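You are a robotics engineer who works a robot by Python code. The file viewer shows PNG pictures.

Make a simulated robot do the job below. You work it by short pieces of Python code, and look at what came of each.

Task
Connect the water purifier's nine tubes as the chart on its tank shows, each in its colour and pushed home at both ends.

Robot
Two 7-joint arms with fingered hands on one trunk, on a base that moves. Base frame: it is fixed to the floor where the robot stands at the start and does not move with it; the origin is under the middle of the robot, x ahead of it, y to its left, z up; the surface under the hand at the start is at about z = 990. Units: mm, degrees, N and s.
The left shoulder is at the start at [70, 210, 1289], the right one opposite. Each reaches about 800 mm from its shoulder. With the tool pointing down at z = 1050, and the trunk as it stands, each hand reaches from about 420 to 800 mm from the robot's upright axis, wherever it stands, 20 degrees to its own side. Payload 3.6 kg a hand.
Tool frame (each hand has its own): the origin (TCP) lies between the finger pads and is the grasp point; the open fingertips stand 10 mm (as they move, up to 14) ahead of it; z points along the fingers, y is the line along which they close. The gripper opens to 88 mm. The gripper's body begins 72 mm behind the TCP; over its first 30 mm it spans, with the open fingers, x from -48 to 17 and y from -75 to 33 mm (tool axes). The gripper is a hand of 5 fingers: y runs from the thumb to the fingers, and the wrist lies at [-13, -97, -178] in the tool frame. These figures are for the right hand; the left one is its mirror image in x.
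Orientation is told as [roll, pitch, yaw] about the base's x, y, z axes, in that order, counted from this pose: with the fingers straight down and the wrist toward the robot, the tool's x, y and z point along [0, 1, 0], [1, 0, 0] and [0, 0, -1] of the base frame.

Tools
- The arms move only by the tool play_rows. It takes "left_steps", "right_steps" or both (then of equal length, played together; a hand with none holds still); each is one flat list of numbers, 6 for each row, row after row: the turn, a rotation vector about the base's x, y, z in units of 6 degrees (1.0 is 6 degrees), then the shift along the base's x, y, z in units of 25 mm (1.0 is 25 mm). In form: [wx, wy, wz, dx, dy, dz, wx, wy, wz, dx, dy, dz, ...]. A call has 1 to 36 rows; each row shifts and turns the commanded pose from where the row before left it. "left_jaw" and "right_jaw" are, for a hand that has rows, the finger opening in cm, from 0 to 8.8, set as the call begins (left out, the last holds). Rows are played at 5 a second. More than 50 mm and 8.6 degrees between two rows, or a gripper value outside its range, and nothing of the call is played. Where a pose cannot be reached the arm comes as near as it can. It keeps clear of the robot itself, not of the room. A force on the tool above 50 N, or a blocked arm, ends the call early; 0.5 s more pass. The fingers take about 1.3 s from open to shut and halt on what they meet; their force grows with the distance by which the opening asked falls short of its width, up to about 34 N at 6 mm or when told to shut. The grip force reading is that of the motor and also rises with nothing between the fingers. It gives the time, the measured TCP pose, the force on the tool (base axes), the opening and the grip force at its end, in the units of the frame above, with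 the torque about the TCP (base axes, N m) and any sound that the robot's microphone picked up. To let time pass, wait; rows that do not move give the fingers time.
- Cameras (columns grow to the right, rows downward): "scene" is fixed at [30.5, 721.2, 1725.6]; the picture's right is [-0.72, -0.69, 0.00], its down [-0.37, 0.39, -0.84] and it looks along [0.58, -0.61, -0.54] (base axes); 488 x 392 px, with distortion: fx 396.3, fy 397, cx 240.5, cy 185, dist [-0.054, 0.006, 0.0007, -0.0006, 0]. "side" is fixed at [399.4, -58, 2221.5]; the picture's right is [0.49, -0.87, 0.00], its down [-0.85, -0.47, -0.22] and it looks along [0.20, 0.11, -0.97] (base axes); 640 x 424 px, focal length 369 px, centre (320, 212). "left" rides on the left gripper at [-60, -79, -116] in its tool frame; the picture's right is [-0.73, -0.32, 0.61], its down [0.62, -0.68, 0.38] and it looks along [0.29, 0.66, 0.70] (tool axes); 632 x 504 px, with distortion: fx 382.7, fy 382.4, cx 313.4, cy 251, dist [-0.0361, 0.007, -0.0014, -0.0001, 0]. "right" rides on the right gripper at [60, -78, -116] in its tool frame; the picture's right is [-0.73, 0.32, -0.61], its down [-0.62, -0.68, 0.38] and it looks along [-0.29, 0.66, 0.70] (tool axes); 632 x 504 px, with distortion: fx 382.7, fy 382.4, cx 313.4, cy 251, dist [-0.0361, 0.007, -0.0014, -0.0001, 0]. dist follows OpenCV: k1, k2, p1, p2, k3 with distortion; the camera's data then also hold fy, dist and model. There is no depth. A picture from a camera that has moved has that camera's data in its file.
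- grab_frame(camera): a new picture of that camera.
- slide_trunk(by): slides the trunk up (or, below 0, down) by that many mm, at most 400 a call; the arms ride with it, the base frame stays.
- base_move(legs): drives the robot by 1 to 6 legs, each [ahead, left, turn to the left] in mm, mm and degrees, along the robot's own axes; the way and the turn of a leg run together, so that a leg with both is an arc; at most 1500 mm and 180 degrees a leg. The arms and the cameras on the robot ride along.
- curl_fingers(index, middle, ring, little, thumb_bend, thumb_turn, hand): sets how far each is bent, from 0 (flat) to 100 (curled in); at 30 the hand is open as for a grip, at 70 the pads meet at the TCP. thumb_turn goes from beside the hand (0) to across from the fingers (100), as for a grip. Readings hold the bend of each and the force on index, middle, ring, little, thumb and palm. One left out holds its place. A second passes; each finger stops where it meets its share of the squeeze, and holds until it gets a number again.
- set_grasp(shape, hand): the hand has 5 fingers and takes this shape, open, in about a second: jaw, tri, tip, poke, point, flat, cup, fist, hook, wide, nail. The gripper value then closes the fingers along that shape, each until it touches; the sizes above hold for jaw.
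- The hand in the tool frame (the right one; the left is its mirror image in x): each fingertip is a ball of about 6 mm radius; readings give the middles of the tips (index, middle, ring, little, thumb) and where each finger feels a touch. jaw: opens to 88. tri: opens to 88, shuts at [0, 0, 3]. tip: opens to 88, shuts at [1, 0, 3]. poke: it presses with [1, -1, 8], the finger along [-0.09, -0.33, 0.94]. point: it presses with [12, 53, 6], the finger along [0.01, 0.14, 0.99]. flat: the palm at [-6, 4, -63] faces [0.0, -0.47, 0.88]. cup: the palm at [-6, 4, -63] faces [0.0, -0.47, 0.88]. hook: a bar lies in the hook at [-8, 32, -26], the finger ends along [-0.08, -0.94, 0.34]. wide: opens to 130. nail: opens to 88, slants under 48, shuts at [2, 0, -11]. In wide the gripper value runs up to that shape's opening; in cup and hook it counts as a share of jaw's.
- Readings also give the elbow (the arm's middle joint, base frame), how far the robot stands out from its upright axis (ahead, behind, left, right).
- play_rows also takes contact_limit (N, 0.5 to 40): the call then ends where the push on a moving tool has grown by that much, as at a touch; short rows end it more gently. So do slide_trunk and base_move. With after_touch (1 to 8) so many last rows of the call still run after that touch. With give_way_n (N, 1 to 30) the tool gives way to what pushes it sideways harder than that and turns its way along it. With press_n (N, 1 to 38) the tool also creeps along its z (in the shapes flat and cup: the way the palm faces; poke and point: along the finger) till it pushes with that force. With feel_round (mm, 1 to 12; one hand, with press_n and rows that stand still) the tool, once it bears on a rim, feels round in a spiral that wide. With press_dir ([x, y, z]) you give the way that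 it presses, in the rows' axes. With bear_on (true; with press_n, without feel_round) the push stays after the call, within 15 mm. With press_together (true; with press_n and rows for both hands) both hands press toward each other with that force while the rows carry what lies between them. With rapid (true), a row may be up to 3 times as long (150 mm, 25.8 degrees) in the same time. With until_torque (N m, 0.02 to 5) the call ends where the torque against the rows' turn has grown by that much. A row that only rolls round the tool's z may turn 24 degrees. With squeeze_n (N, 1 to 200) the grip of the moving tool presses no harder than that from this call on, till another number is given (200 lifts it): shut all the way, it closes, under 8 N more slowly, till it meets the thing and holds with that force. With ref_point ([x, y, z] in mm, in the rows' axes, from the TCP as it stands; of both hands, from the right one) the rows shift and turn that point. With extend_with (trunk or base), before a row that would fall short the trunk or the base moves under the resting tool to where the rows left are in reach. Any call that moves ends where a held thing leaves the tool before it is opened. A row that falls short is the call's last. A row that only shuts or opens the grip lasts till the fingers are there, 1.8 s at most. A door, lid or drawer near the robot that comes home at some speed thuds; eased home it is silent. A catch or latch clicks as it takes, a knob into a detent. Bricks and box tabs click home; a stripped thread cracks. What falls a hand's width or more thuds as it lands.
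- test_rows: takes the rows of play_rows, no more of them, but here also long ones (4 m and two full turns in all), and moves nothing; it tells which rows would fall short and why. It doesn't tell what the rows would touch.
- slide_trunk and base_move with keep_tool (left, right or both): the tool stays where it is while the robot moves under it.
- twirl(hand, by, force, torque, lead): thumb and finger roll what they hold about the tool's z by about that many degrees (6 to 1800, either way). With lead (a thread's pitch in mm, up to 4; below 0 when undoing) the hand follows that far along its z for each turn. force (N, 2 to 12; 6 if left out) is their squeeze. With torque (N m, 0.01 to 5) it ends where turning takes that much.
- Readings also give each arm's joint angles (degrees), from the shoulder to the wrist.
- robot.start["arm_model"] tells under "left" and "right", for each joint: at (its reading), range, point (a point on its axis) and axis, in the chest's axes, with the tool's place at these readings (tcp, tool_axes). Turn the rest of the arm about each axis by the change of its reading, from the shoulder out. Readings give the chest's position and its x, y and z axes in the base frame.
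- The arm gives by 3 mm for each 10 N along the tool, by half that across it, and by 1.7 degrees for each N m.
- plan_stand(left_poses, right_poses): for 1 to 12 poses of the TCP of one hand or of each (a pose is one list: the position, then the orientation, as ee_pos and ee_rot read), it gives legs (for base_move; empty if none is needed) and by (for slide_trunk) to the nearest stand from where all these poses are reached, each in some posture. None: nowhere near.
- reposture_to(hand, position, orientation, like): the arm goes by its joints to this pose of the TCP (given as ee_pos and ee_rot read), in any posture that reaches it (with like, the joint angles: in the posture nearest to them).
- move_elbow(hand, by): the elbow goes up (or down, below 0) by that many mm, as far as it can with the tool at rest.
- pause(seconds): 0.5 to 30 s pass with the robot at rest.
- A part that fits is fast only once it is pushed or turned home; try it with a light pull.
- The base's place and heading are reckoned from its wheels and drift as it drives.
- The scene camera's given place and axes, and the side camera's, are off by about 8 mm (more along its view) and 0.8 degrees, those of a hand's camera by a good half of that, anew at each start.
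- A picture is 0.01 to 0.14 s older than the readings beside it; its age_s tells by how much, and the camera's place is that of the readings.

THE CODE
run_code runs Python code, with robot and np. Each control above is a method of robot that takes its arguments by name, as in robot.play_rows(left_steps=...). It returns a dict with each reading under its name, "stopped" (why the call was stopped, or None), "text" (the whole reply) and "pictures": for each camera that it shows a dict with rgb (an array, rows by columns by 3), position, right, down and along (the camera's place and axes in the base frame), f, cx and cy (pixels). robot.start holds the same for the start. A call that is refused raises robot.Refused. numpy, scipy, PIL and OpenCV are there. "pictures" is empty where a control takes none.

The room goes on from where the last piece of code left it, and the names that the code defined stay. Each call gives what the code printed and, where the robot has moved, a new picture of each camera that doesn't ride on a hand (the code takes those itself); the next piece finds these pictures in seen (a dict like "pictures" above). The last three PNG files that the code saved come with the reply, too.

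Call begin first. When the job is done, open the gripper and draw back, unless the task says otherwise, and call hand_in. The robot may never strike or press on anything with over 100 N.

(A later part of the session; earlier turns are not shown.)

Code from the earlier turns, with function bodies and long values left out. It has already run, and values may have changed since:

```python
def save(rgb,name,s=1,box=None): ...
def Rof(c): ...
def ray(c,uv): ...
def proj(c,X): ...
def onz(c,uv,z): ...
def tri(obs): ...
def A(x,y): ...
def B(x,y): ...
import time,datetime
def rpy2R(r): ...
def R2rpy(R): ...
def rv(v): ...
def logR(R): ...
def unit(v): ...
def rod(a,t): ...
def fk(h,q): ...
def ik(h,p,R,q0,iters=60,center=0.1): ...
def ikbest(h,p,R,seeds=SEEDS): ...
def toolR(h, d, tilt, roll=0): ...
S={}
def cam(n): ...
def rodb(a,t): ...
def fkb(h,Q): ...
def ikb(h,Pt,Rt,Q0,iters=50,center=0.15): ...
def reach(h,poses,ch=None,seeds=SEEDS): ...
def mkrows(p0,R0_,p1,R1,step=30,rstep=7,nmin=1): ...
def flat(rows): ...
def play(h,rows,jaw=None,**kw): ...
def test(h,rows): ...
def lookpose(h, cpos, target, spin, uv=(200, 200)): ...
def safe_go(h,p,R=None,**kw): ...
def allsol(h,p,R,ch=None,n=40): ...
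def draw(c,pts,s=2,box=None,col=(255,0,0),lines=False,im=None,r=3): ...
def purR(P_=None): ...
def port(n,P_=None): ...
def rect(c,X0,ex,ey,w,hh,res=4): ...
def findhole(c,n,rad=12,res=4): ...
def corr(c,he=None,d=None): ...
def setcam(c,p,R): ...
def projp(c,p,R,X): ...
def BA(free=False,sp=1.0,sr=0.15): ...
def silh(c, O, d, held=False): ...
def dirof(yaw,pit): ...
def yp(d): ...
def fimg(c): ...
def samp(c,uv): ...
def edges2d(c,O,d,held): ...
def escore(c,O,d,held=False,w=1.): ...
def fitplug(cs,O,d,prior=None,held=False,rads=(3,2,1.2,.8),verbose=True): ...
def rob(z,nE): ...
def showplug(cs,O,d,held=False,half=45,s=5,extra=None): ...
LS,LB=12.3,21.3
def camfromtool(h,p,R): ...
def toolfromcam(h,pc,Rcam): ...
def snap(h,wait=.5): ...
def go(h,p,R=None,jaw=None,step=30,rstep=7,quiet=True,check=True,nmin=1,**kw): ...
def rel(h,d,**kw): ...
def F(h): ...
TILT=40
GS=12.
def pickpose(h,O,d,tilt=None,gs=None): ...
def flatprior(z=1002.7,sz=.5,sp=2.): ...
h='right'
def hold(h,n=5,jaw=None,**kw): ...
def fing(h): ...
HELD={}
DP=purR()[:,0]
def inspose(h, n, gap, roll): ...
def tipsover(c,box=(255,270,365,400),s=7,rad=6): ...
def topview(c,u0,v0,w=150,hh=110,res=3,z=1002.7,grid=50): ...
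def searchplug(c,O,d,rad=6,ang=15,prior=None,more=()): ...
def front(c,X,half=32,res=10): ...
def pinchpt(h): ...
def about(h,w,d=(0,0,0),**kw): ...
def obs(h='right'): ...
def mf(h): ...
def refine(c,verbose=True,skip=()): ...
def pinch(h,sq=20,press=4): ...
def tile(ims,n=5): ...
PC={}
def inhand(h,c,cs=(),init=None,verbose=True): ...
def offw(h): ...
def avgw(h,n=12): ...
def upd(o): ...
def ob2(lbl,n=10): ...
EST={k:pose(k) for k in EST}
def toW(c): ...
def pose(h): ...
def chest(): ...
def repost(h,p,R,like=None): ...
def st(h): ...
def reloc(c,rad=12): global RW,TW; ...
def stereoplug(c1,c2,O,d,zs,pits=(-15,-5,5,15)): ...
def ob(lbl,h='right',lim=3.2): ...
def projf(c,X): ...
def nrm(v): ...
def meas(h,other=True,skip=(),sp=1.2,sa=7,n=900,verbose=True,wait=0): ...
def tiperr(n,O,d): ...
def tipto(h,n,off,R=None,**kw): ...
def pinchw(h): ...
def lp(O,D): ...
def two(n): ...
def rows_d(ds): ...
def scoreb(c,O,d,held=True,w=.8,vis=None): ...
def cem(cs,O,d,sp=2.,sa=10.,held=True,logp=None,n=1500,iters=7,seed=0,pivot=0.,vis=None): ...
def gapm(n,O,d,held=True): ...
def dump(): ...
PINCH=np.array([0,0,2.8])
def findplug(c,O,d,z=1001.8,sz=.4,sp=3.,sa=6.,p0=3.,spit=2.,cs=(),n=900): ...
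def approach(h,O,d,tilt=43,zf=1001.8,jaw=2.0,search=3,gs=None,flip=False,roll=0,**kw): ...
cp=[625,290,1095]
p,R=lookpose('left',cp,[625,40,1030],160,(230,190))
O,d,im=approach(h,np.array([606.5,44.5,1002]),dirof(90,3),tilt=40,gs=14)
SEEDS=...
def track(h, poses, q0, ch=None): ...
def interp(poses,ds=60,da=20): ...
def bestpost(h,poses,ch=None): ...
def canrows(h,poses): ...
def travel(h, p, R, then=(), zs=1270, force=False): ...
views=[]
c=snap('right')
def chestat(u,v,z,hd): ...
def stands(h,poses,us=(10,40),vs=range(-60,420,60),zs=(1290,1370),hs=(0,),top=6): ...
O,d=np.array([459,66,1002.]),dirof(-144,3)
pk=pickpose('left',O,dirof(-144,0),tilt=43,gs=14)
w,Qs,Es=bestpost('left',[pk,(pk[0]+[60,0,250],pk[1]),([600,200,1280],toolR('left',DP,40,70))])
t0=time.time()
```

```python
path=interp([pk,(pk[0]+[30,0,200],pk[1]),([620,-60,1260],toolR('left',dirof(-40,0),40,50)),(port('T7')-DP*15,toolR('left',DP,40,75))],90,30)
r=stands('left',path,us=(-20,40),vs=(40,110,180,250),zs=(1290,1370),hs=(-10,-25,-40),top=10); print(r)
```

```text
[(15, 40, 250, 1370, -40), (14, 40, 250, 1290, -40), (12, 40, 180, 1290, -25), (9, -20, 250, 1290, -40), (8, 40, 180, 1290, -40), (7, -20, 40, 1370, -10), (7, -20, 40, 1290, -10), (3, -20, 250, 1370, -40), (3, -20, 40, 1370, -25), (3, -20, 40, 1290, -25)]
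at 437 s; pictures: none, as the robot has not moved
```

```python
def parkpose(h):
    cp,cR=chest(); s=-1 if h=='right' else 1; Rz=rv([0,0,np.degrees(np.arctan2(cR[1,0],cR[0,0]))])
    return cp*[1,1,0]+Rz@[480,s*130,0]+[0,0,1340],Rz@toolR(h,[1,0,0],45,90)
def park(h):
    p,R=parkpose(h); p0,R0_=EST[h]
    if np.linalg.norm(p-p0)<25 and np.linalg.norm(logR(R@R0_.T))<10: return
    if p0[0]>610: go(h,[600,p0[1],max(p0[2],min(1260,p0[2]+120))],R0_,step=35)
    ok,txt=canrows(h,[([EST[h][0][0],EST[h][0][1],max(1260,EST[h][0][2])],R0_),(p,R)])
    if ok:
        go(h,[EST[h][0][0],EST[h][0][1],max(1260,EST[h][0][2])],R0_,step=40,check=False); go(h,p,R,step=45,rstep=8,check=False)
    else:
        print('  repost',txt[:100]); 
        if EST[h][0][2]<1200: go(h,[EST[h][0][0],EST[h][0][1],1230],R0_,step=40)
        repost(h,p,R,like=[100,60,-100,110,-80,45,0])
def heading(): cR=chest()[1]; return np.degrees(np.arctan2(cR[1,0],cR[0,0]))
def drive(u,v,hd,z=None,**kw):
    cp,cR=chest(); h0=heading(); dl=rv([0,0,-h0])@np.array([u-cp[0],v-cp[1],0]); legs=[]
    if np.hypot(*dl[:2])>3: legs.append([float(dl[0]),float(dl[1]),0])
    if abs(hd-h0)>1: legs.append([0,0,float(hd-h0)])
    if legs: upd(robot.base_move(legs=legs,**kw))
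    if z is not None and abs(z-chest()[0][2])>8: upd(robot.slide_trunk(by=float(z-chest()[0][2])))
    for k in EST: EST[k]=pose(k)
    print('chest',chest()[0],'heading %.1f'%heading())
for s_ in [(40,200,1330,-30),(40,220,1330,-35),(40,240,1330,-32),(40,200,1290,-30)]:
    print(s_,track('left',path,SEEDS,chestat(*s_))[0].max().round())
park('right');park('left'); st('right');st('left')
```

```text
(40, 200, 1330, -30) 10.0
(40, 220, 1330, -35) 15.0
(40, 240, 1330, -32) 17.0
(40, 200, 1290, -30) 16.0
right p [ 493.08  173.98 1340.4 ] q [ 133.   69. -122.  134.  -95.   37.   27.] elb [ 183. -181. 1449.] F [-0.27  0.42 -0.4 ] open 29.5 grip 0.1
left p [ 495.31  434.08 1339.6 ] q [ 123.   70. -110.  134.  -96.   40.   27.] elb [ 196.  797. 1428.] F [-0.08  0.67 -0.6 ] open 13.6 grip 0.1
at 444 s; pictures: scene, side
```

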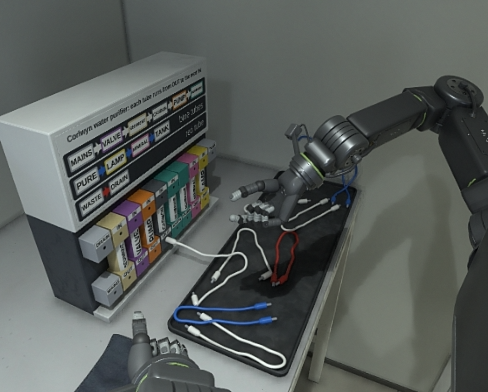

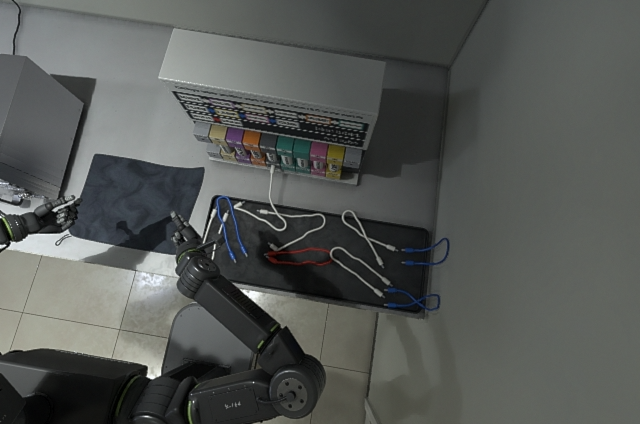

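```python
drive(35,220,-32,1310,contact_limit=15)
p,R=lookpose('left',[470,120,1330],[750,20,1100],150,(200,220))
print(p,canrows('left',[(p,R)]))
c=snap('left'); save(c['rgb'],'a.png',1.2)
w,Qs,Es=bestpost('left',[(pk[0]+[0,0,200],pk[1])]+path); print(w,np.round(Qs[[0,3,4,-1]]))
```

```text
chest [  33.77  221.51 1313.  ] heading -32.1
[ 564.97   27.62 1255.25] (True, 'every row is in reach')
15.621665519514437 [[  73.   66.  -68.  121.  -80.   46. -137.]
 [  58.   64.  -78.  115.  -88.   29. -149.]
 [  52.   61.  -79.  110.  -87.   25. -156.]
 [  97.   12. -106.   50.  -99.   47.   23.]]
at 452 s; pictures: scene, side, a.png
```

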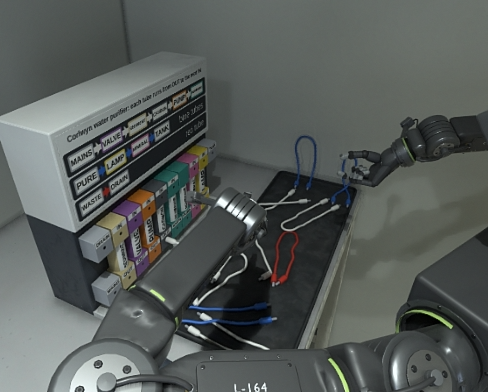

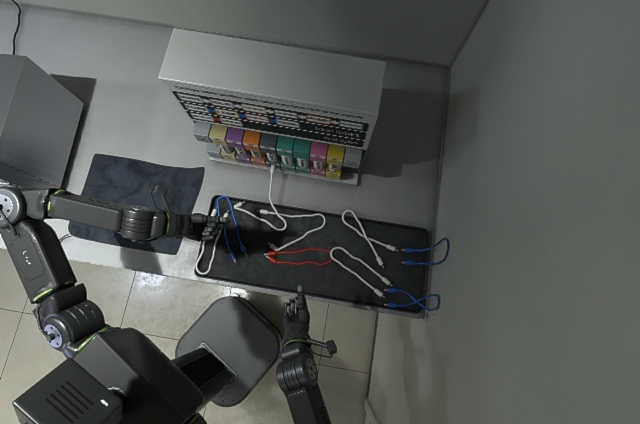

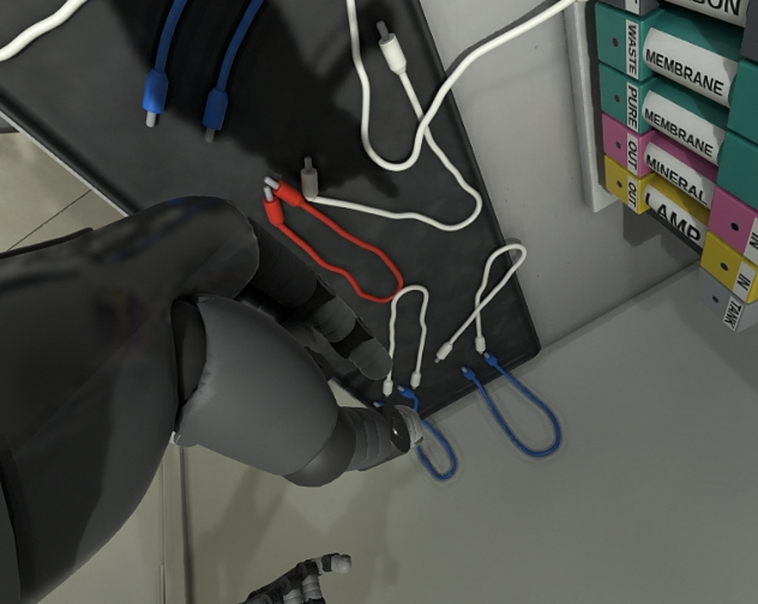

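```python
h='left'
go(h,[600,60,1230],toolR(h,dirof(-30,0),45,50))
c=snap(h); reloc(c)
travel(h,pk[0]+[20,15,100],pk[1],then=[pk],zs=1180); st(h)
O,d,im=approach(h,np.array([459,66,1002.]),dirof(-144,3),tilt=43,gs=14)
st(h); save(im,'a.png')
```

```text
reloc 11 [ 1.25 -2.54  0.18  0.02 -0.03 -0.01] res 0.07 chest [  35.15  219.39 1311.6 ]
left p [ 492.76   93.4  1103.5 ] q [  96.   68. -112.  117.  -64.   24. -161.] elb [ 470.  520. 1311.] F [0.44 0.05 0.  ] open 13.6 grip 0.1
  plug [ 460.56   66.6  1001.75] [-144.3    2.7] score 2.26
  plug [ 459.96   67.22 1001.96] [-144.6    3.5] score 2.04
STOPPED: stopped in row 6 (left hand): the force on the tool changed by as much as was asked; the c
go left err [-0.33 -0.47  4.14] rot [ 0.26 -0.19 -0.02] q [  74.   61. -106.  111.  -75.   14. -162.]
  down [-0.33 -0.47  0.64] [None, None, None, None, [5.3, -19.0, 9.5]]
left p [ 472.57   75.96 1003.8 ] q [  74.   61. -106.  111.  -75.   14. -162.] elb [ 479.  489. 1260.] F [-0.59 -0.74 -0.4 ] open 18.3 grip 0.1
at 468 s; pictures: scene, side, a.png
```

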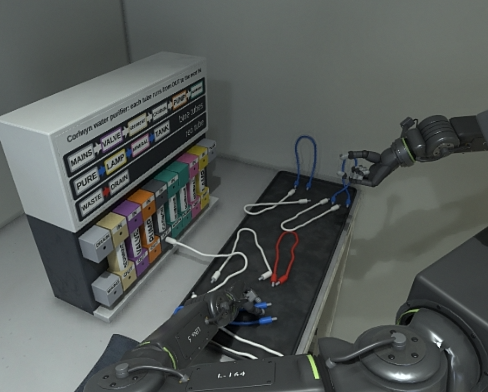

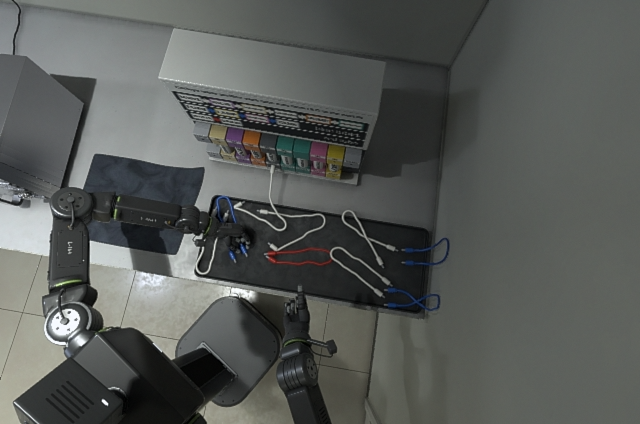

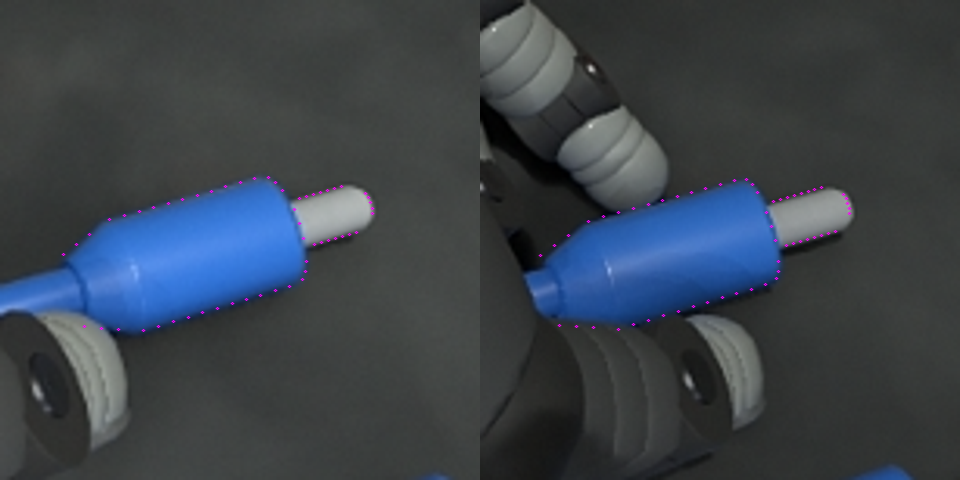

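```python
def ff(h): return (S[h+'_finger forces'][0]+S[h+'_finger forces'][4])/2
SQ={}
def keepsq(h,N):
    if ff(h)<.7*N and ff(h)>1 and SQ.get(h)==N:
        SQ[h]=N*2.2; hold(h,2,jaw=0,squeeze_n=SQ[h]); print('  squeeze ->',ff(h))
        if ff(h)>1.4*N: SQ[h]=N; hold(h,1,jaw=0,squeeze_n=N)
def pinch(h,sq=10,press=4):
    hold(h,4,jaw=0,squeeze_n=3)
    if press: play(h,rows_d([[0,0,-press/2]]*2+[[0,0,0]]))
    hold(h,2,jaw=0,squeeze_n=sq); SQ[h]=sq
    play(h,rows_d([[0,0,press],[0,0,6],[0,0,6]])); EST[h]=(EST[h][0]+[0,0,12],EST[h][1]); HELD.pop(h,None)
    keepsq(h,sq); fing(h)
ims=[];sc_ims=[]
def ob(h,lim=3.0,other=False,**kw):
    if ff(h)<1: raise RuntimeError('lost')
    O,d,cs=meas(h,other=other,**kw); ims.append(showplug(cs,O,d,True))
    if offw(h)>lim: raise RuntimeError('creep')
    return O,d,cs
GS=14
pinch(h)
try:
    ob(h)
    for dz in ([0,0,50],[20,-10,90],[20,-10,90]):
        rel(h,dz,step=20); keepsq(h,10); ob(h); sc_ims.append(draw(cam('scene'),None,2.6,(130,150,360,392)))
except RuntimeError as e: print(str(e)[:200])
save(tile(ims,4),'a.png'); save(np.hstack(sc_ims),'b.png')
```

```text
squeeze -> 10.95
open 4.4 grip 9.7 ff [10.9, 0.1, 0.0, 0.0, 11.0, 0.1] tips [-1.0, 7.8, 4.4] [5.5, -10.9, 2.3] F [-0.43 -0.59  0.3 ]
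  t473 tip [ 449.92   64.56 1011.87] yaw,pit [-148.6   23. ] tilt 19.7 side -3.8 s 10.9 out 9.2 score 0.91 ff 10.9 11.0 F [-0.43 -0.59  0.3 ]
creep
Traceback (most recent call last):
  File "code78", line 27, in <module>
    save(tile(ims,4),'a.png'); save(np.hstack(sc_ims),'b.png')
                                    ~~~~~~~~~^^^^^^^^
ValueError: need at least one array to concatenate
at 473 s; pictures: scene, side, a.png
```

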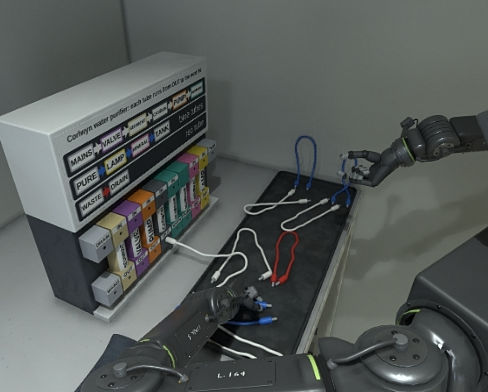

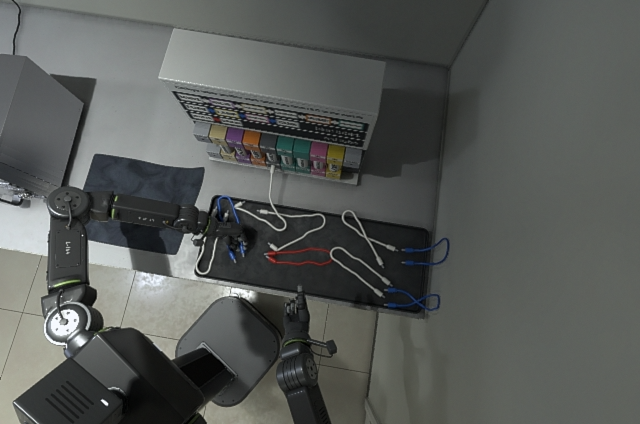

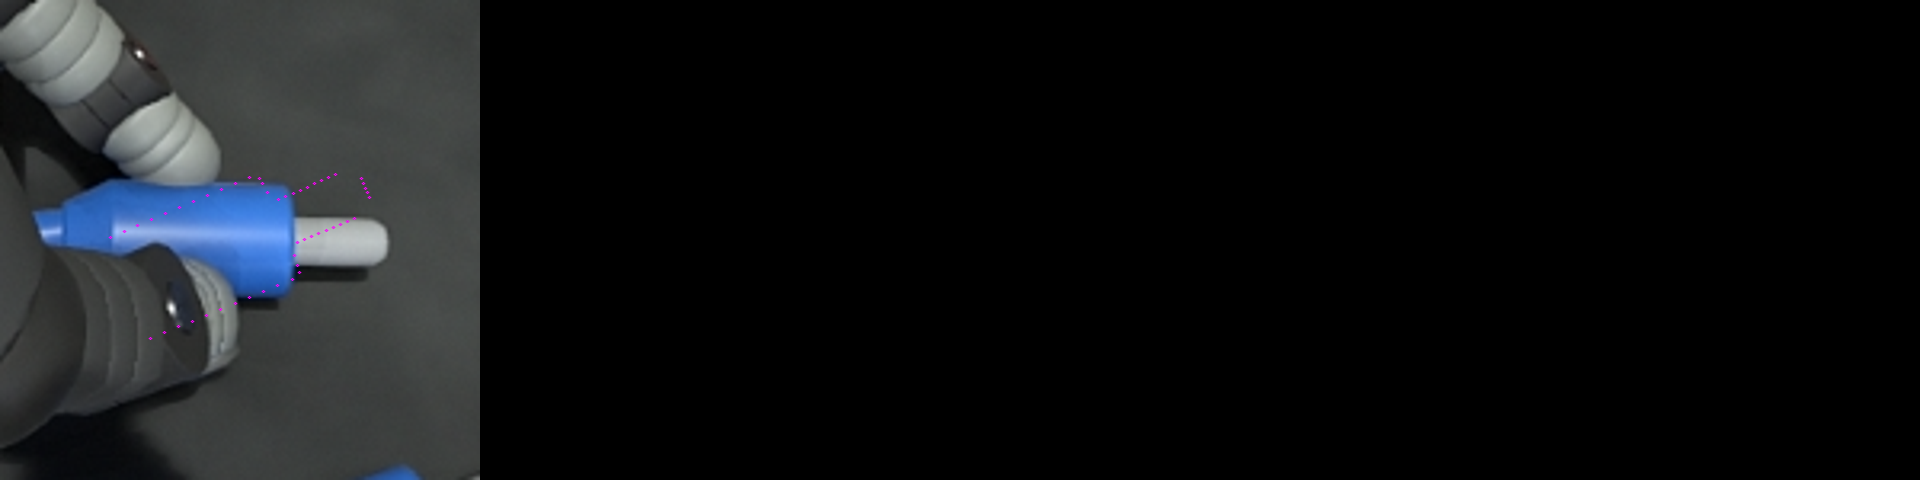

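```python
def meas(h,other=True,skip=(),sp=1.5,sa=8,n=900,verbose=True,wait=0):
    s=1 if h=='right' else -1; oh='left' if h=='right' else 'right'
    c=snap(h,wait); refine(c,False,skip); cs=[c]
    if other:
        co=snap(oh,0); refine(co,False,skip); cs.append(co)
    p,R=c['tp'],c['tR']; pts_=[c['tips'][0],c['tips'][4]]; t=S.get(h+'_touch')
    if t and t[0] and t[4]: pts_+=[t[0],t[4]]
    pc=np.mean(pts_,0); PC[h]=pc; ny=unit(c['tips'][0]-c['tips'][4])
    if h not in HELD:
        t=np.radians(TILT-3); dt=np.array([s*np.cos(t),0,np.sin(t)]); dt=unit(dt-ny*(dt@ny)); HELD[h]=(pc+GS*dt,dt)
    Ot,dt=HELD[h]
    def logp(O,D):
        Ot=(O-p)@R; Dt=D@R; g=Ot-((Ot-pc)*Dt).sum(1)[:,None]*Dt-pc
        return -.02*((g@ny)/.6)**2/len(cs)-.01*((Dt@ny)/.12)**2/len(cs)
    O,d,sb=cem(cs,p+R@Ot,R@dt,sp,sa,logp=logp,n=n,pivot=8)
    if sb<1.25:
        O2,d2,sb2=cem(cs,p+R@(pc+GS*dt),R@dt,2.5,16,logp=logp,n=1800,pivot=GS,iters=9)
        if sb2>sb: O,d,sb=O2,d2,sb2
    Ot=R.T@(O-p); dt=R.T@d; HELD[h]=(Ot,dt); S['score']=sb
    if verbose: print('  t%.0f tip'%S['time'],O+LS*d,'yaw,pit',np.round(yp(d),1),'tilt %.1f side %.1f s %.1f out %.1f dx %.1f score %.2f'%(np.degrees(np.arctan2(dt[2],s*dt[0])),np.degrees(np.arcsin(dt[1])),(Ot-pc)@dt,offw(h),c['tips'][0][0]-c['tips'][4][0],sb),'ff',S[h+'_finger forces'][0],S[h+'_finger forces'][4],'F',F(h))
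    return O,d,cs
def offw(h):
    Ot,dt=HELD[h]; v=Ot-PC[h]; s=1 if h=='right' else -1; tp=np.array(S[h+'_fingertips']); w=unit(np.cross(dt,tp[0]-tp[4]))*s; return v@w
ims=[]; HELD.pop(h,None)
ob(h,9)
hold(h,4,jaw=0,squeeze_n=11); SQ[h]=11; fing(h); ob(h,9)
hold(h,5); fing(h); ob(h,9)
save(tile(ims,3),'a.png')
```

```text
t473 tip [ 445.96   69.9  1008.92] yaw,pit [-163.6    1.6] tilt 41.0 side -19.1 s 13.9 out 3.1 dx -6.5 score 2.27 ff 10.9 11.0 F [-0.43 -0.59  0.3 ]
open 5.5 grip 6.3 ff [7.0, 0.1, 0.0, 0.0, 6.8, 0.1] tips [-1.6, 7.6, 4.0] [6.0, -11.9, 1.5] F [-1.02 -0.16  0.3 ]
  t474 tip [ 445.34   70.66 1010.28] yaw,pit [-165.     1.7] tilt 40.9 side -20.5 s 13.8 out 1.8 dx -7.6 score 2.33 ff 7.0 6.8 F [-1.02 -0.16  0.3 ]
open 3.5 grip 9.4 ff [8.8, 0.1, 0.0, 0.0, 8.7, 0.0] tips [-2.6, 6.8, 4.2] [5.8, -9.7, 2.4] F [0. 0. 0.]
  t476 tip [ 444.79   73.21 1010.08] yaw,pit [-171.3   -0.3] tilt 43.1 side -26.8 s 13.6 out 1.6 dx -8.4 score 2.29 ff 8.8 8.7 F [0. 0. 0.]
at 476 s; pictures: scene, side, a.png
```

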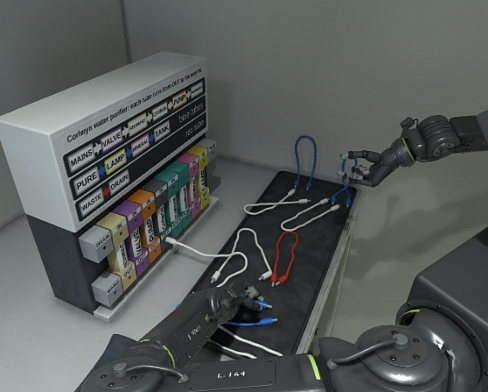

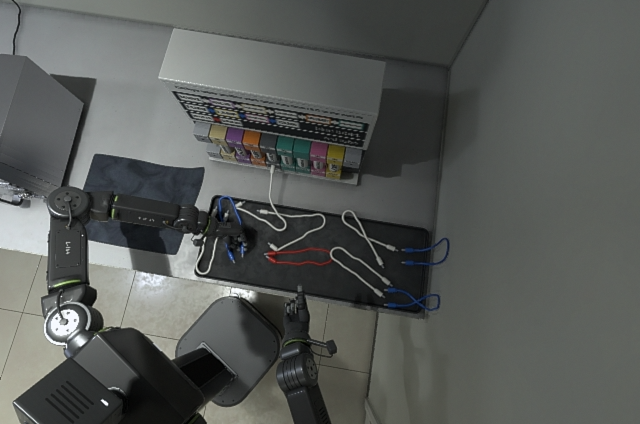

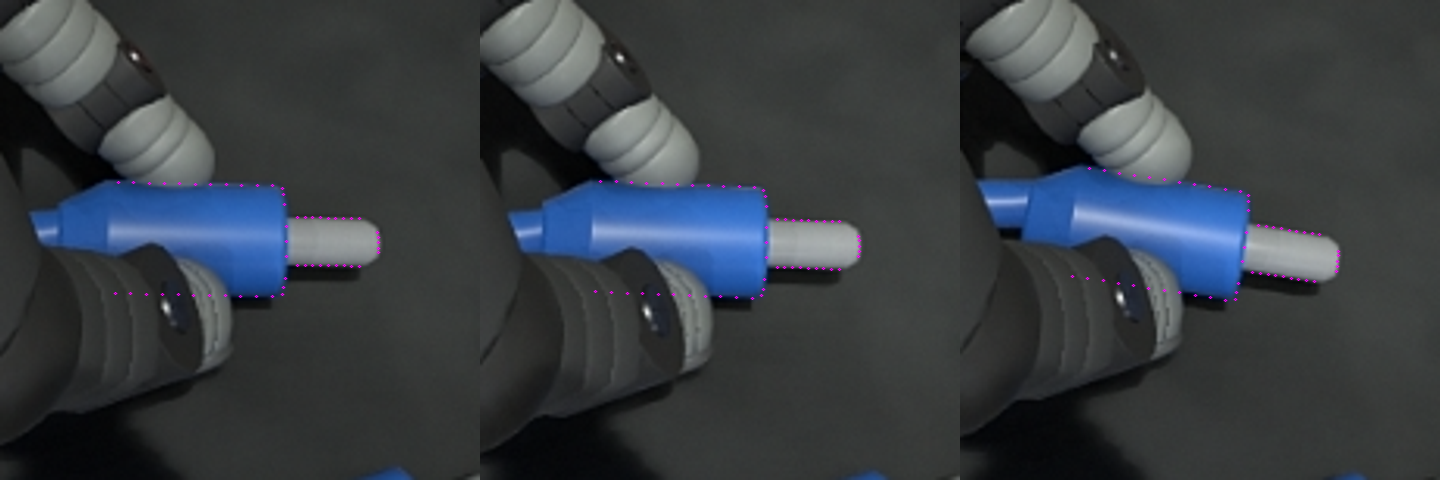

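```python
o=rel(h,[0,0,-14],step=4,contact_limit=2)
hold(h,4,jaw=2.4); fing(h)
c=snap(h)
O,d,sb=findplug(c,np.array([457,74,1002.]),dirof(-168,3),sp=4,sa=12)
save(showplug([c],O,d),'a.png'); print(bestpost(h,[pickpose(h,O,dirof(yp(d)[0],0),tilt=43)])[:2]); st(h)
```

```text
STOPPED: stopped in row 1 (left hand): the held thing left the tool; the commanded pose is now the 
go left err [-0.01 -1.25 15.72] rot [ 0.04 -0.01  0.02] q [  76.   62. -107.  112.  -76.   15. -159.]
open 22.3 grip 0.1 ff [4.5, 0.1, 0.0, 0.0, 0.1, 0.1] tips [0.4, 19.2, 3.8] [-0.4, -19.3, 2.7] F [1.31 0.38 3.8 ]
  plug [ 465.55   81.09 1001.95] [165.2   3.2] score 1.03
(np.float64(15.64705960638004), array([[  81.7 ,   36.95, -113.25,   71.95,  -26.37,   65.35,  128.22]]))
left p [ 471.63   76.3  1019.2 ] q [  76.   62. -107.  112.  -76.   15. -160.] elb [ 478.  492. 1263.] F [-0.15 -0.69  4.6 ] open 21.8 grip 0.1
at 482 s; pictures: scene, side, a.png
```

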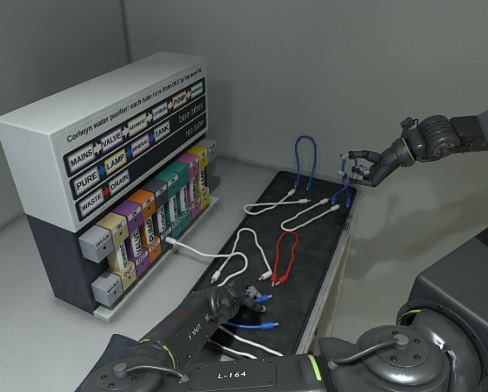

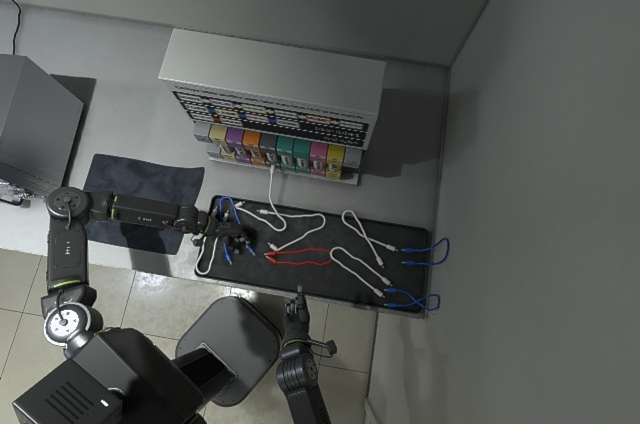

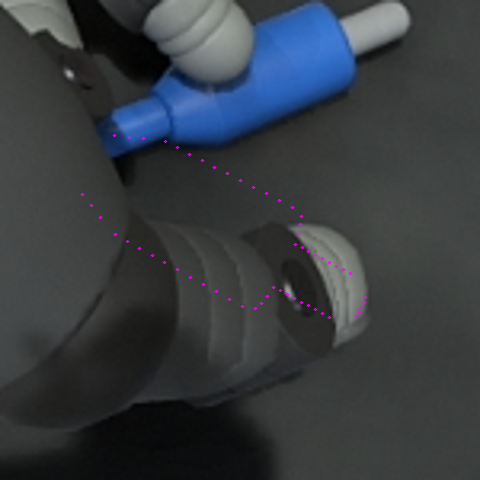

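```python
rel(h,[0,0,20],step=8)
c=snap(h)
O,d,sb=findplug(c,np.array([470,48,1002.]),dirof(-138,3),sp=7,sa=12,n=2000)
save(showplug([c],O,d),'b.png')
GS=16
O,d,im=approach(h,O,d,tilt=43)
save(im,'a.png')
```

```text
plug [ 466.27   44.87 1002.  ] [-136.4    3.1] score 2.35
  plug [ 464.73   44.7  1002.01] [-136.5    3.4] score 2.28
  plug [ 466.13   45.28 1001.73] [-136.3    2.7] score 2.18
STOPPED: stopped in row 5 (left hand): the force on the tool changed by as much as was asked; the c
go left err [ 0.2  -0.2   5.37] rot [ 0.07 -0.21 -0.04] q [  73.   59. -105.  113. -121.   13. -112.]
  down [ 0.2  -0.2   1.87] None
at 490 s; pictures: scene, side, b.png, a.png
```

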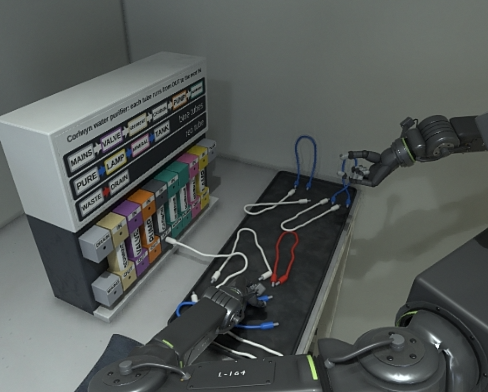

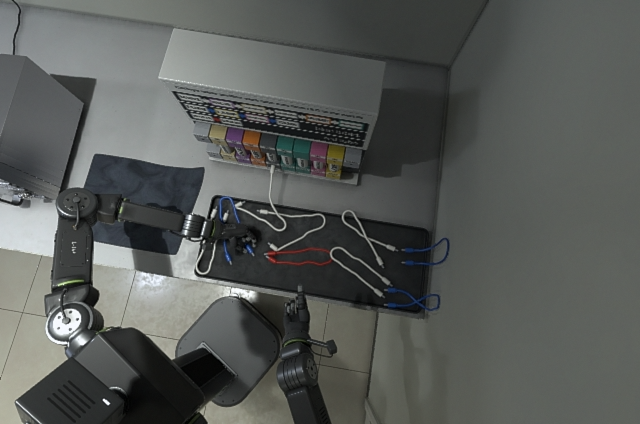

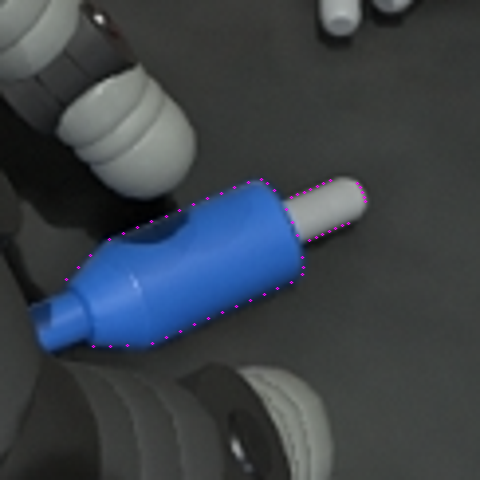

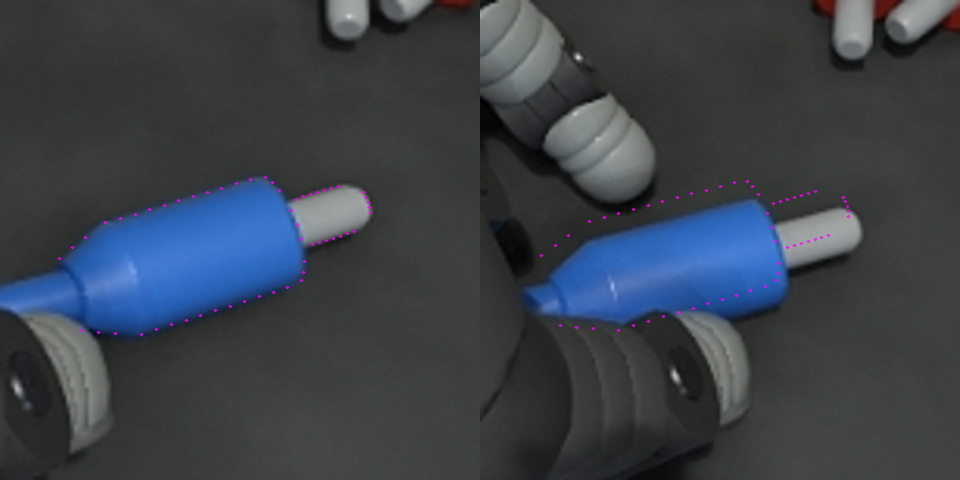

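```python
def touchdown(h,maxd=6,Fz=2.0):
    for k in range(int(maxd/.8)+1):
        hold(h,2); f=mf(h)[2]
        if f>Fz*.6: break
        play(h,rows_d([[0,0,-.8]])); EST[h]=(EST[h][0]+[0,0,-.8],EST[h][1])
    print('  touch',round(f,1),S[h+'_finger forces'],S.get(h+'_touch'),'z',round(pinchpt(h)[2],1))
def recentre(h,O,d,**kw):
    c=snap(h,0); O,d,sb=findplug(c,O,d,sp=2,sa=3,n=600,**kw); e=O-GS*d-pinchpt(h); e[2]=0
    if np.linalg.norm(e)>.8: rel(h,e,step=1.5)
    return O,d
O,d=recentre(h,O,d); touchdown(h); O,d=recentre(h,O,d)
ims=[];sc_ims=[]
hold(h,6,jaw=0,squeeze_n=4.5); SQ[h]=4.5; HELD.pop(h,None); fing(h)
rel(h,[0,0,12],step=6); fing(h)
try:
    ob(h)
    for dz in ([0,0,40],[10,0,50]):
        rel(h,dz,step=20); ob(h); sc_ims.append(draw(cam('scene'),None,2.6,(130,150,360,392)))
        if abs(HELD[h][1][1])>.25: break
except RuntimeError as e: print(str(e)[:200])
save(tile(ims,3),'a.png')
if sc_ims: save(np.hstack(sc_ims),'b.png')
```

```text
plug [ 463.87   47.57 1001.96] [-137.6    3.4] score 2.10
  touch 2.7 [0.1, 0.0, 0.1, 0.0, 2.8, 0.1] [None, None, None, None, [4.4, -17.6, 9.2]] z 1000.9
  plug [ 463.82   47.01 1001.94] [-137.2    3.5] score 2.39
open 4.5 grip 4.9 ff [5.3, 0.0, 0.1, 0.0, 9.3, 0.0] tips [-1.6, 8.6, 4.2] [-1.1, -12.7, 3.7] F [1.17 2.34 3.2 ]
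open 3.7 grip 3.0 ff [4.2, 0.0, 0.0, 0.1, 4.3, 0.1] tips [-0.2, 9.9, 4.1] [0.2, -12.7, 2.7] F [-0.3   0.64 -0.1 ]
  t496 tip [ 452.85   42.36 1013.16] yaw,pit [-141.4    5.1] tilt 38.1 side -5.2 s 14.4 out 1.2 dx -0.4 score 2.35 ff 4.2 4.3 F [-0.3   0.64 -0.1 ]
  t498 tip [ 452.46   40.39 1056.89] yaw,pit [-141.3   10.5] tilt 32.7 side -5.0 s 15.0 out 1.6 dx -0.4 score 2.01 ff 4.3 4.3 F [ 0.48  0.15 -0.3 ]
  t499 tip [ 464.07   38.91 1107.17] yaw,pit [-139.5   11.8] tilt 31.4 side -3.1 s 15.4 out 1.7 dx -0.4 score 2.27 ff 4.2 4.3 F [ 0.23 -0.83 -0.5 ]
at 499 s; pictures: scene, side, a.png, b.png
```

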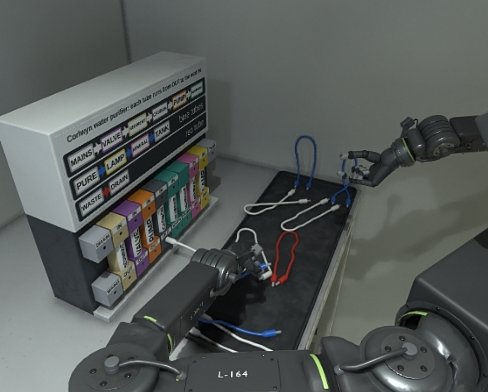

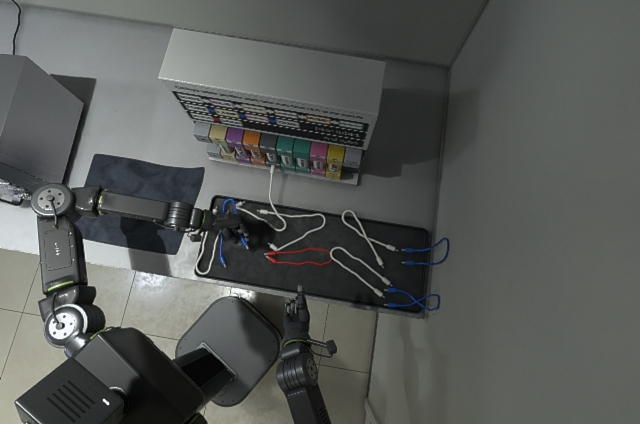

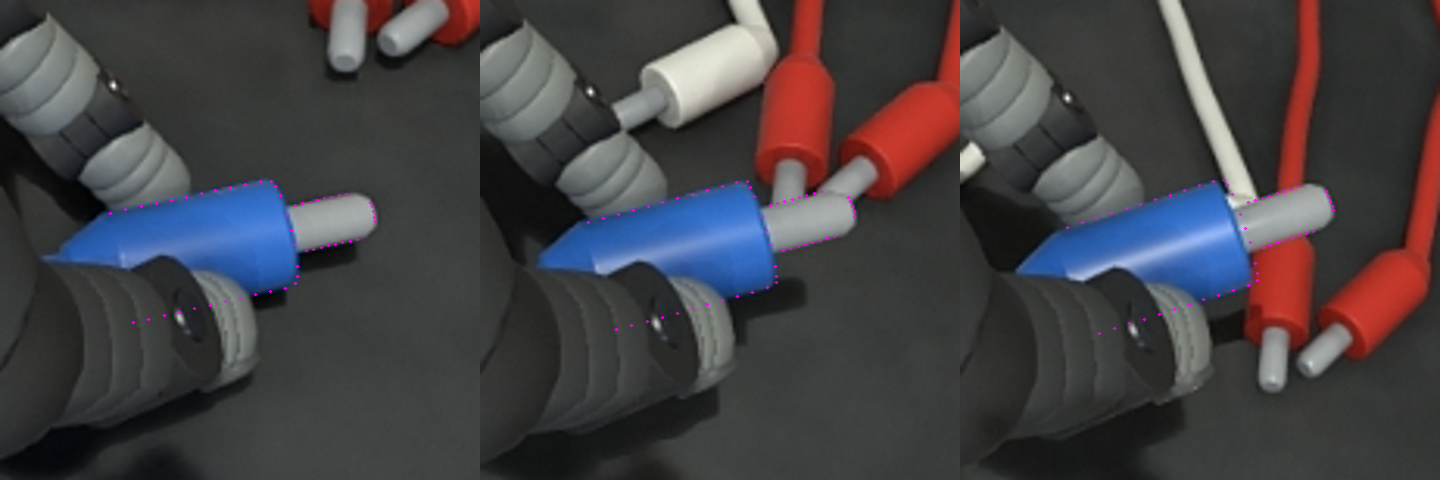

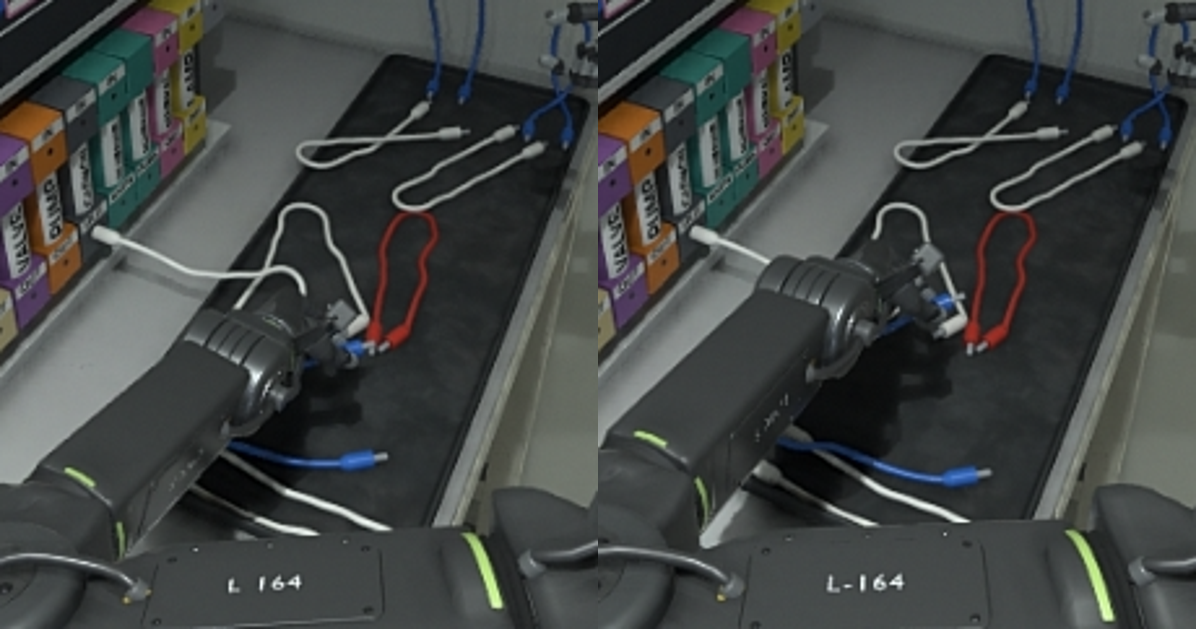

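```python
ims=[];sc_ims=[]
try:
    for dz in ([10,0,60],[10,0,60],[10,0,50]):
        rel(h,dz,step=20); ob(h); cr=snap('right',0); sc_ims.append(cr['rgb'])
        if abs(HELD[h][1][1])>.25: break
except RuntimeError as e: print(str(e)[:200])
save(tile(ims,3),'a.png')
if sc_ims: save(np.hstack(sc_ims),'b.png')
```

```text
STOPPED: stopped in row 4 (left hand): the held thing left the tool; the commanded pose is now the 
HEARD thud
stopped time: 500.5
left_ee_pos: [448.2, 221.4, 1165.4]
left_ee_rot: [-43.1, -0.1, -26.3]
left_wrist_force: [0.5, -0.4, 0.5]
left_moment: [0.01, 0.0, 0.01]
left_opening: 0.1
left_grasp_force: 3.1
left
Traceback (most recent call last):
  File "code83", line 8, in <module>
    save(tile(ims,3),'a.png')
         ~~~~^^^^^^^
  File "code41", line 12, in tile
    return np.vstack([np.hstack(ims[i:i+n]) for i in range(0,len(ims),n)])
           ~~~~~~~~~^^^^^^^^^^^^^^^^^^^^^^^^^^^^^^^^^^^^^^^^^^^^^^^^^^^^^^
ValueError: need at least one array to concatenate
at 501 s; pictures: scene, side
```

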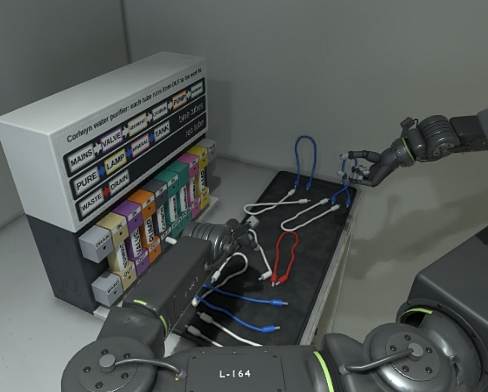

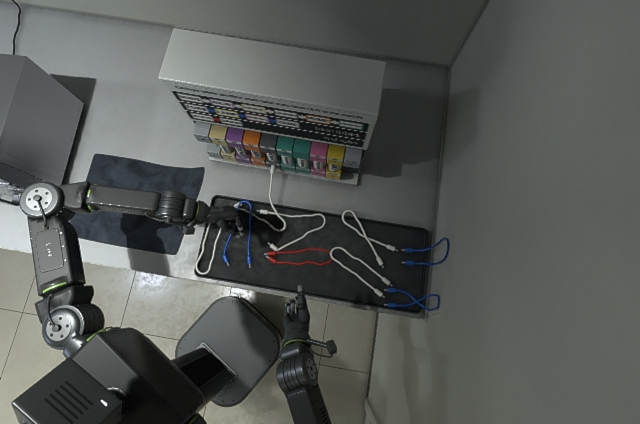

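```python
hold(h,3,jaw=2.6)
go(h,[520,130,1170],toolR(h,dirof(-120,0),20,10))
c=snap(h); 
save(topview(c,510,90,180,140,3.5,z=1002),'a.png'); save(c['rgb'],'b.png',1.5)
```

```text
at 504 s; pictures: scene, side, a.png, b.png
```

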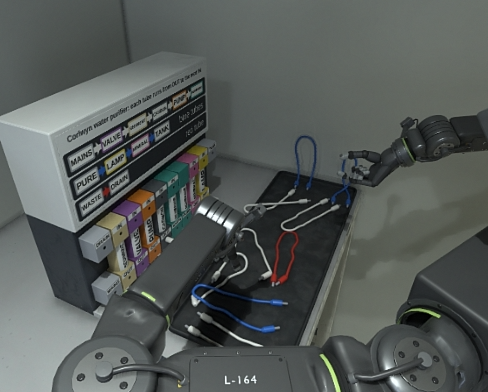

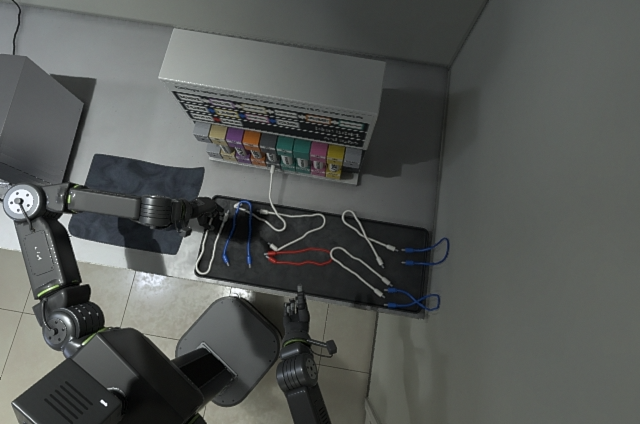

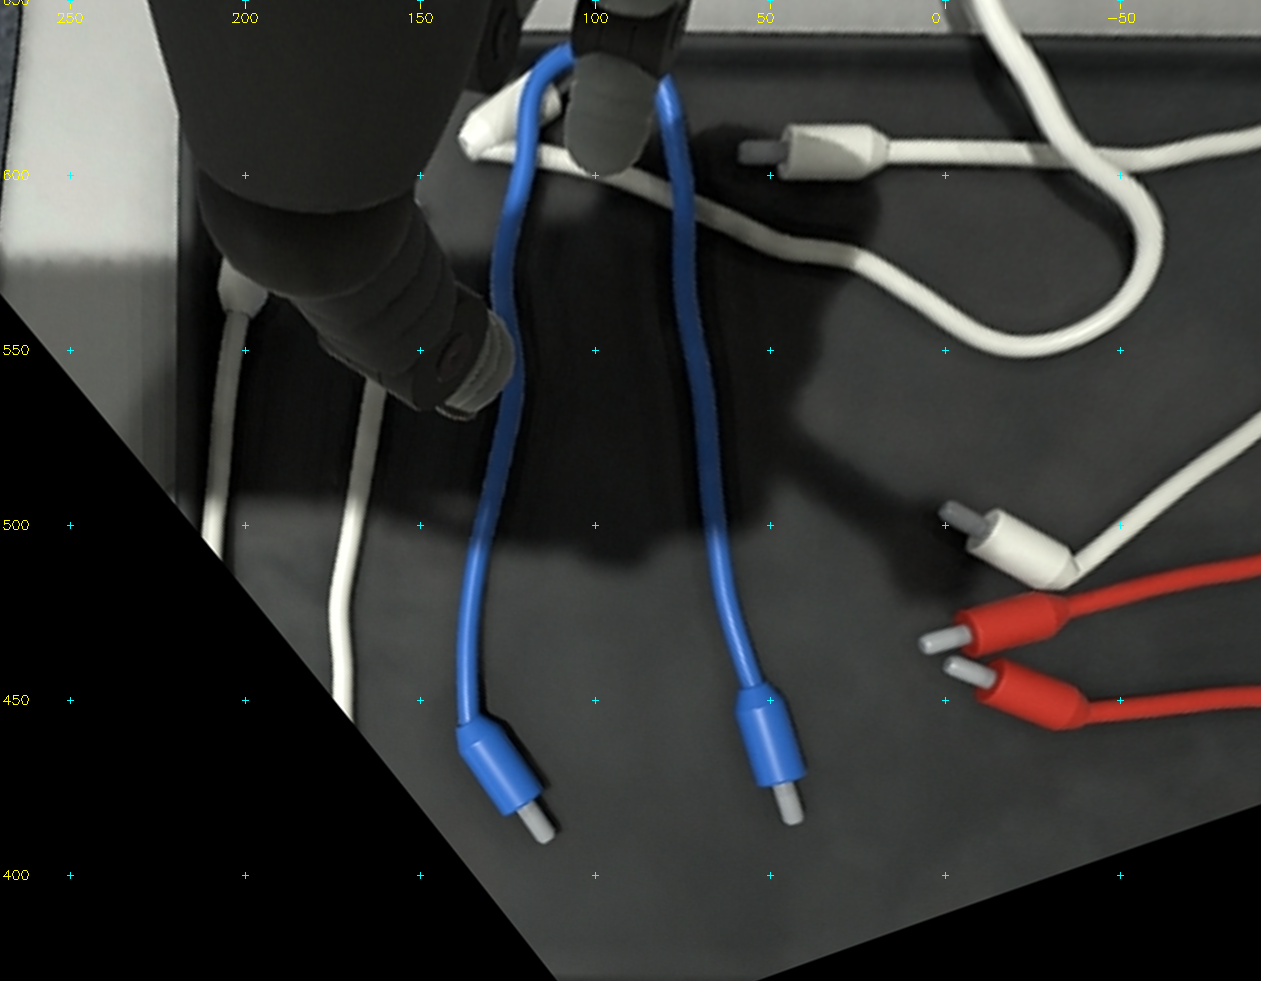

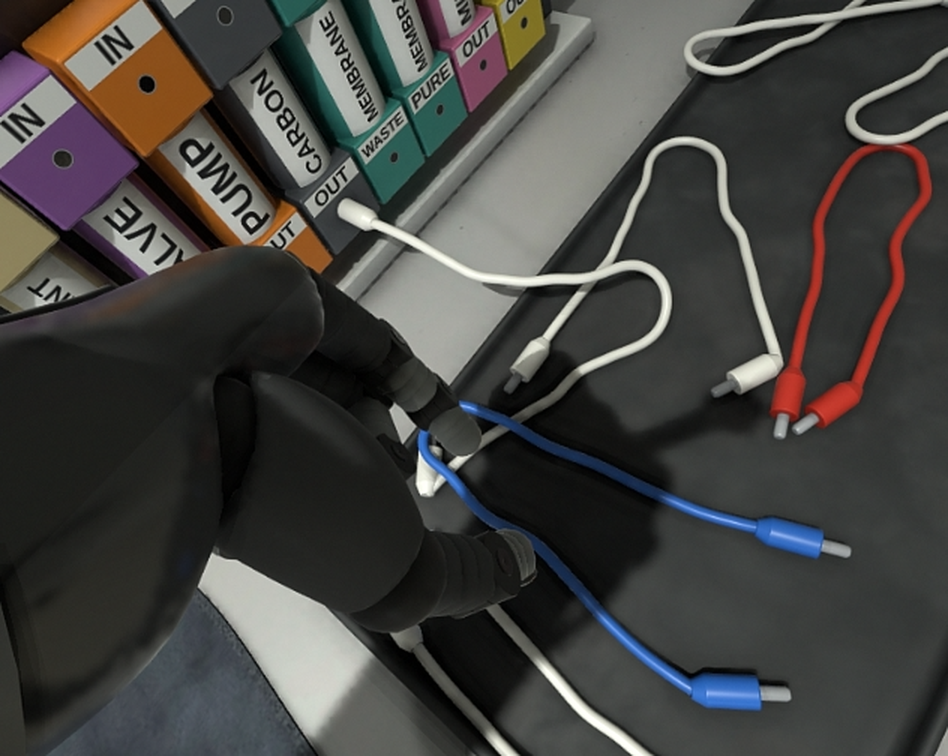

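```python
def approach(h,O,d,tilt=43,zf=1001.8,jaw=2.0,search=3,flip=False,roll=0,**kw):
    def pp(O,d):
        dd=dirof(yp(d)[0],0); R=toolR(h,-dd if flip else dd,tilt,roll); return O-GS*d-R@PINCH,R,dd*(-1 if flip else 1)
    p,R,dd=pp(O,d)
    go(h,p+[0,0,22]-dd*25,R,step=20,jaw=2.6)
    c=snap(h); O,d,sb=findplug(c,O,d,zf,sp=search,**kw); a1=showplug([c],O,d)
    if sb<1.3: save(a1,'a.png'); raise RuntimeError('poor fit')
    p,R,dd=pp(O,d)
    go(h,p+[0,0,16],R,step=12,jaw=jaw)
    go(h,p+[0,0,6],R,step=4,contact_limit=3)
    c=snap(h); O,d,sb=findplug(c,O,d,zf,sp=1.3,sa=2,n=500,**kw)
    p,R,dd=pp(O,d)
    go(h,p+[0,0,1.5],R,step=1.5,contact_limit=3)
    touchdown(h)
    c=snap(h,0); O,d,sb=findplug(c,O,d,zf,sp=1.5,sa=3,n=500,**kw); e=O-GS*d-pinchpt(h); e[2]=0
    if np.linalg.norm(e)>.8: rel(h,e,step=1.5)
    return O,d,np.hstack([a1,showplug([c],O,d)])
O,d,sb=findplug(c,np.array([420.5,121,1002.]),dirof(-143,3))
pk=pickpose(h,O,dirof(yp(d)[0],0),tilt=43); print(bestpost(h,[pk])[:2], canrows(h,[(pk[0]+[20,15,60],pk[1]),pk]))
```

```text
plug [ 420.6   120.43 1001.97] [-145.5    3.5] score 2.51
(np.float64(24.109001021569384), array([[ 60.78,  71.91, -95.59, 119.89, 100.43, -15.79,  14.83]])) (True, 'every row is in reach')
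at 504 s; pictures: scene, side
```

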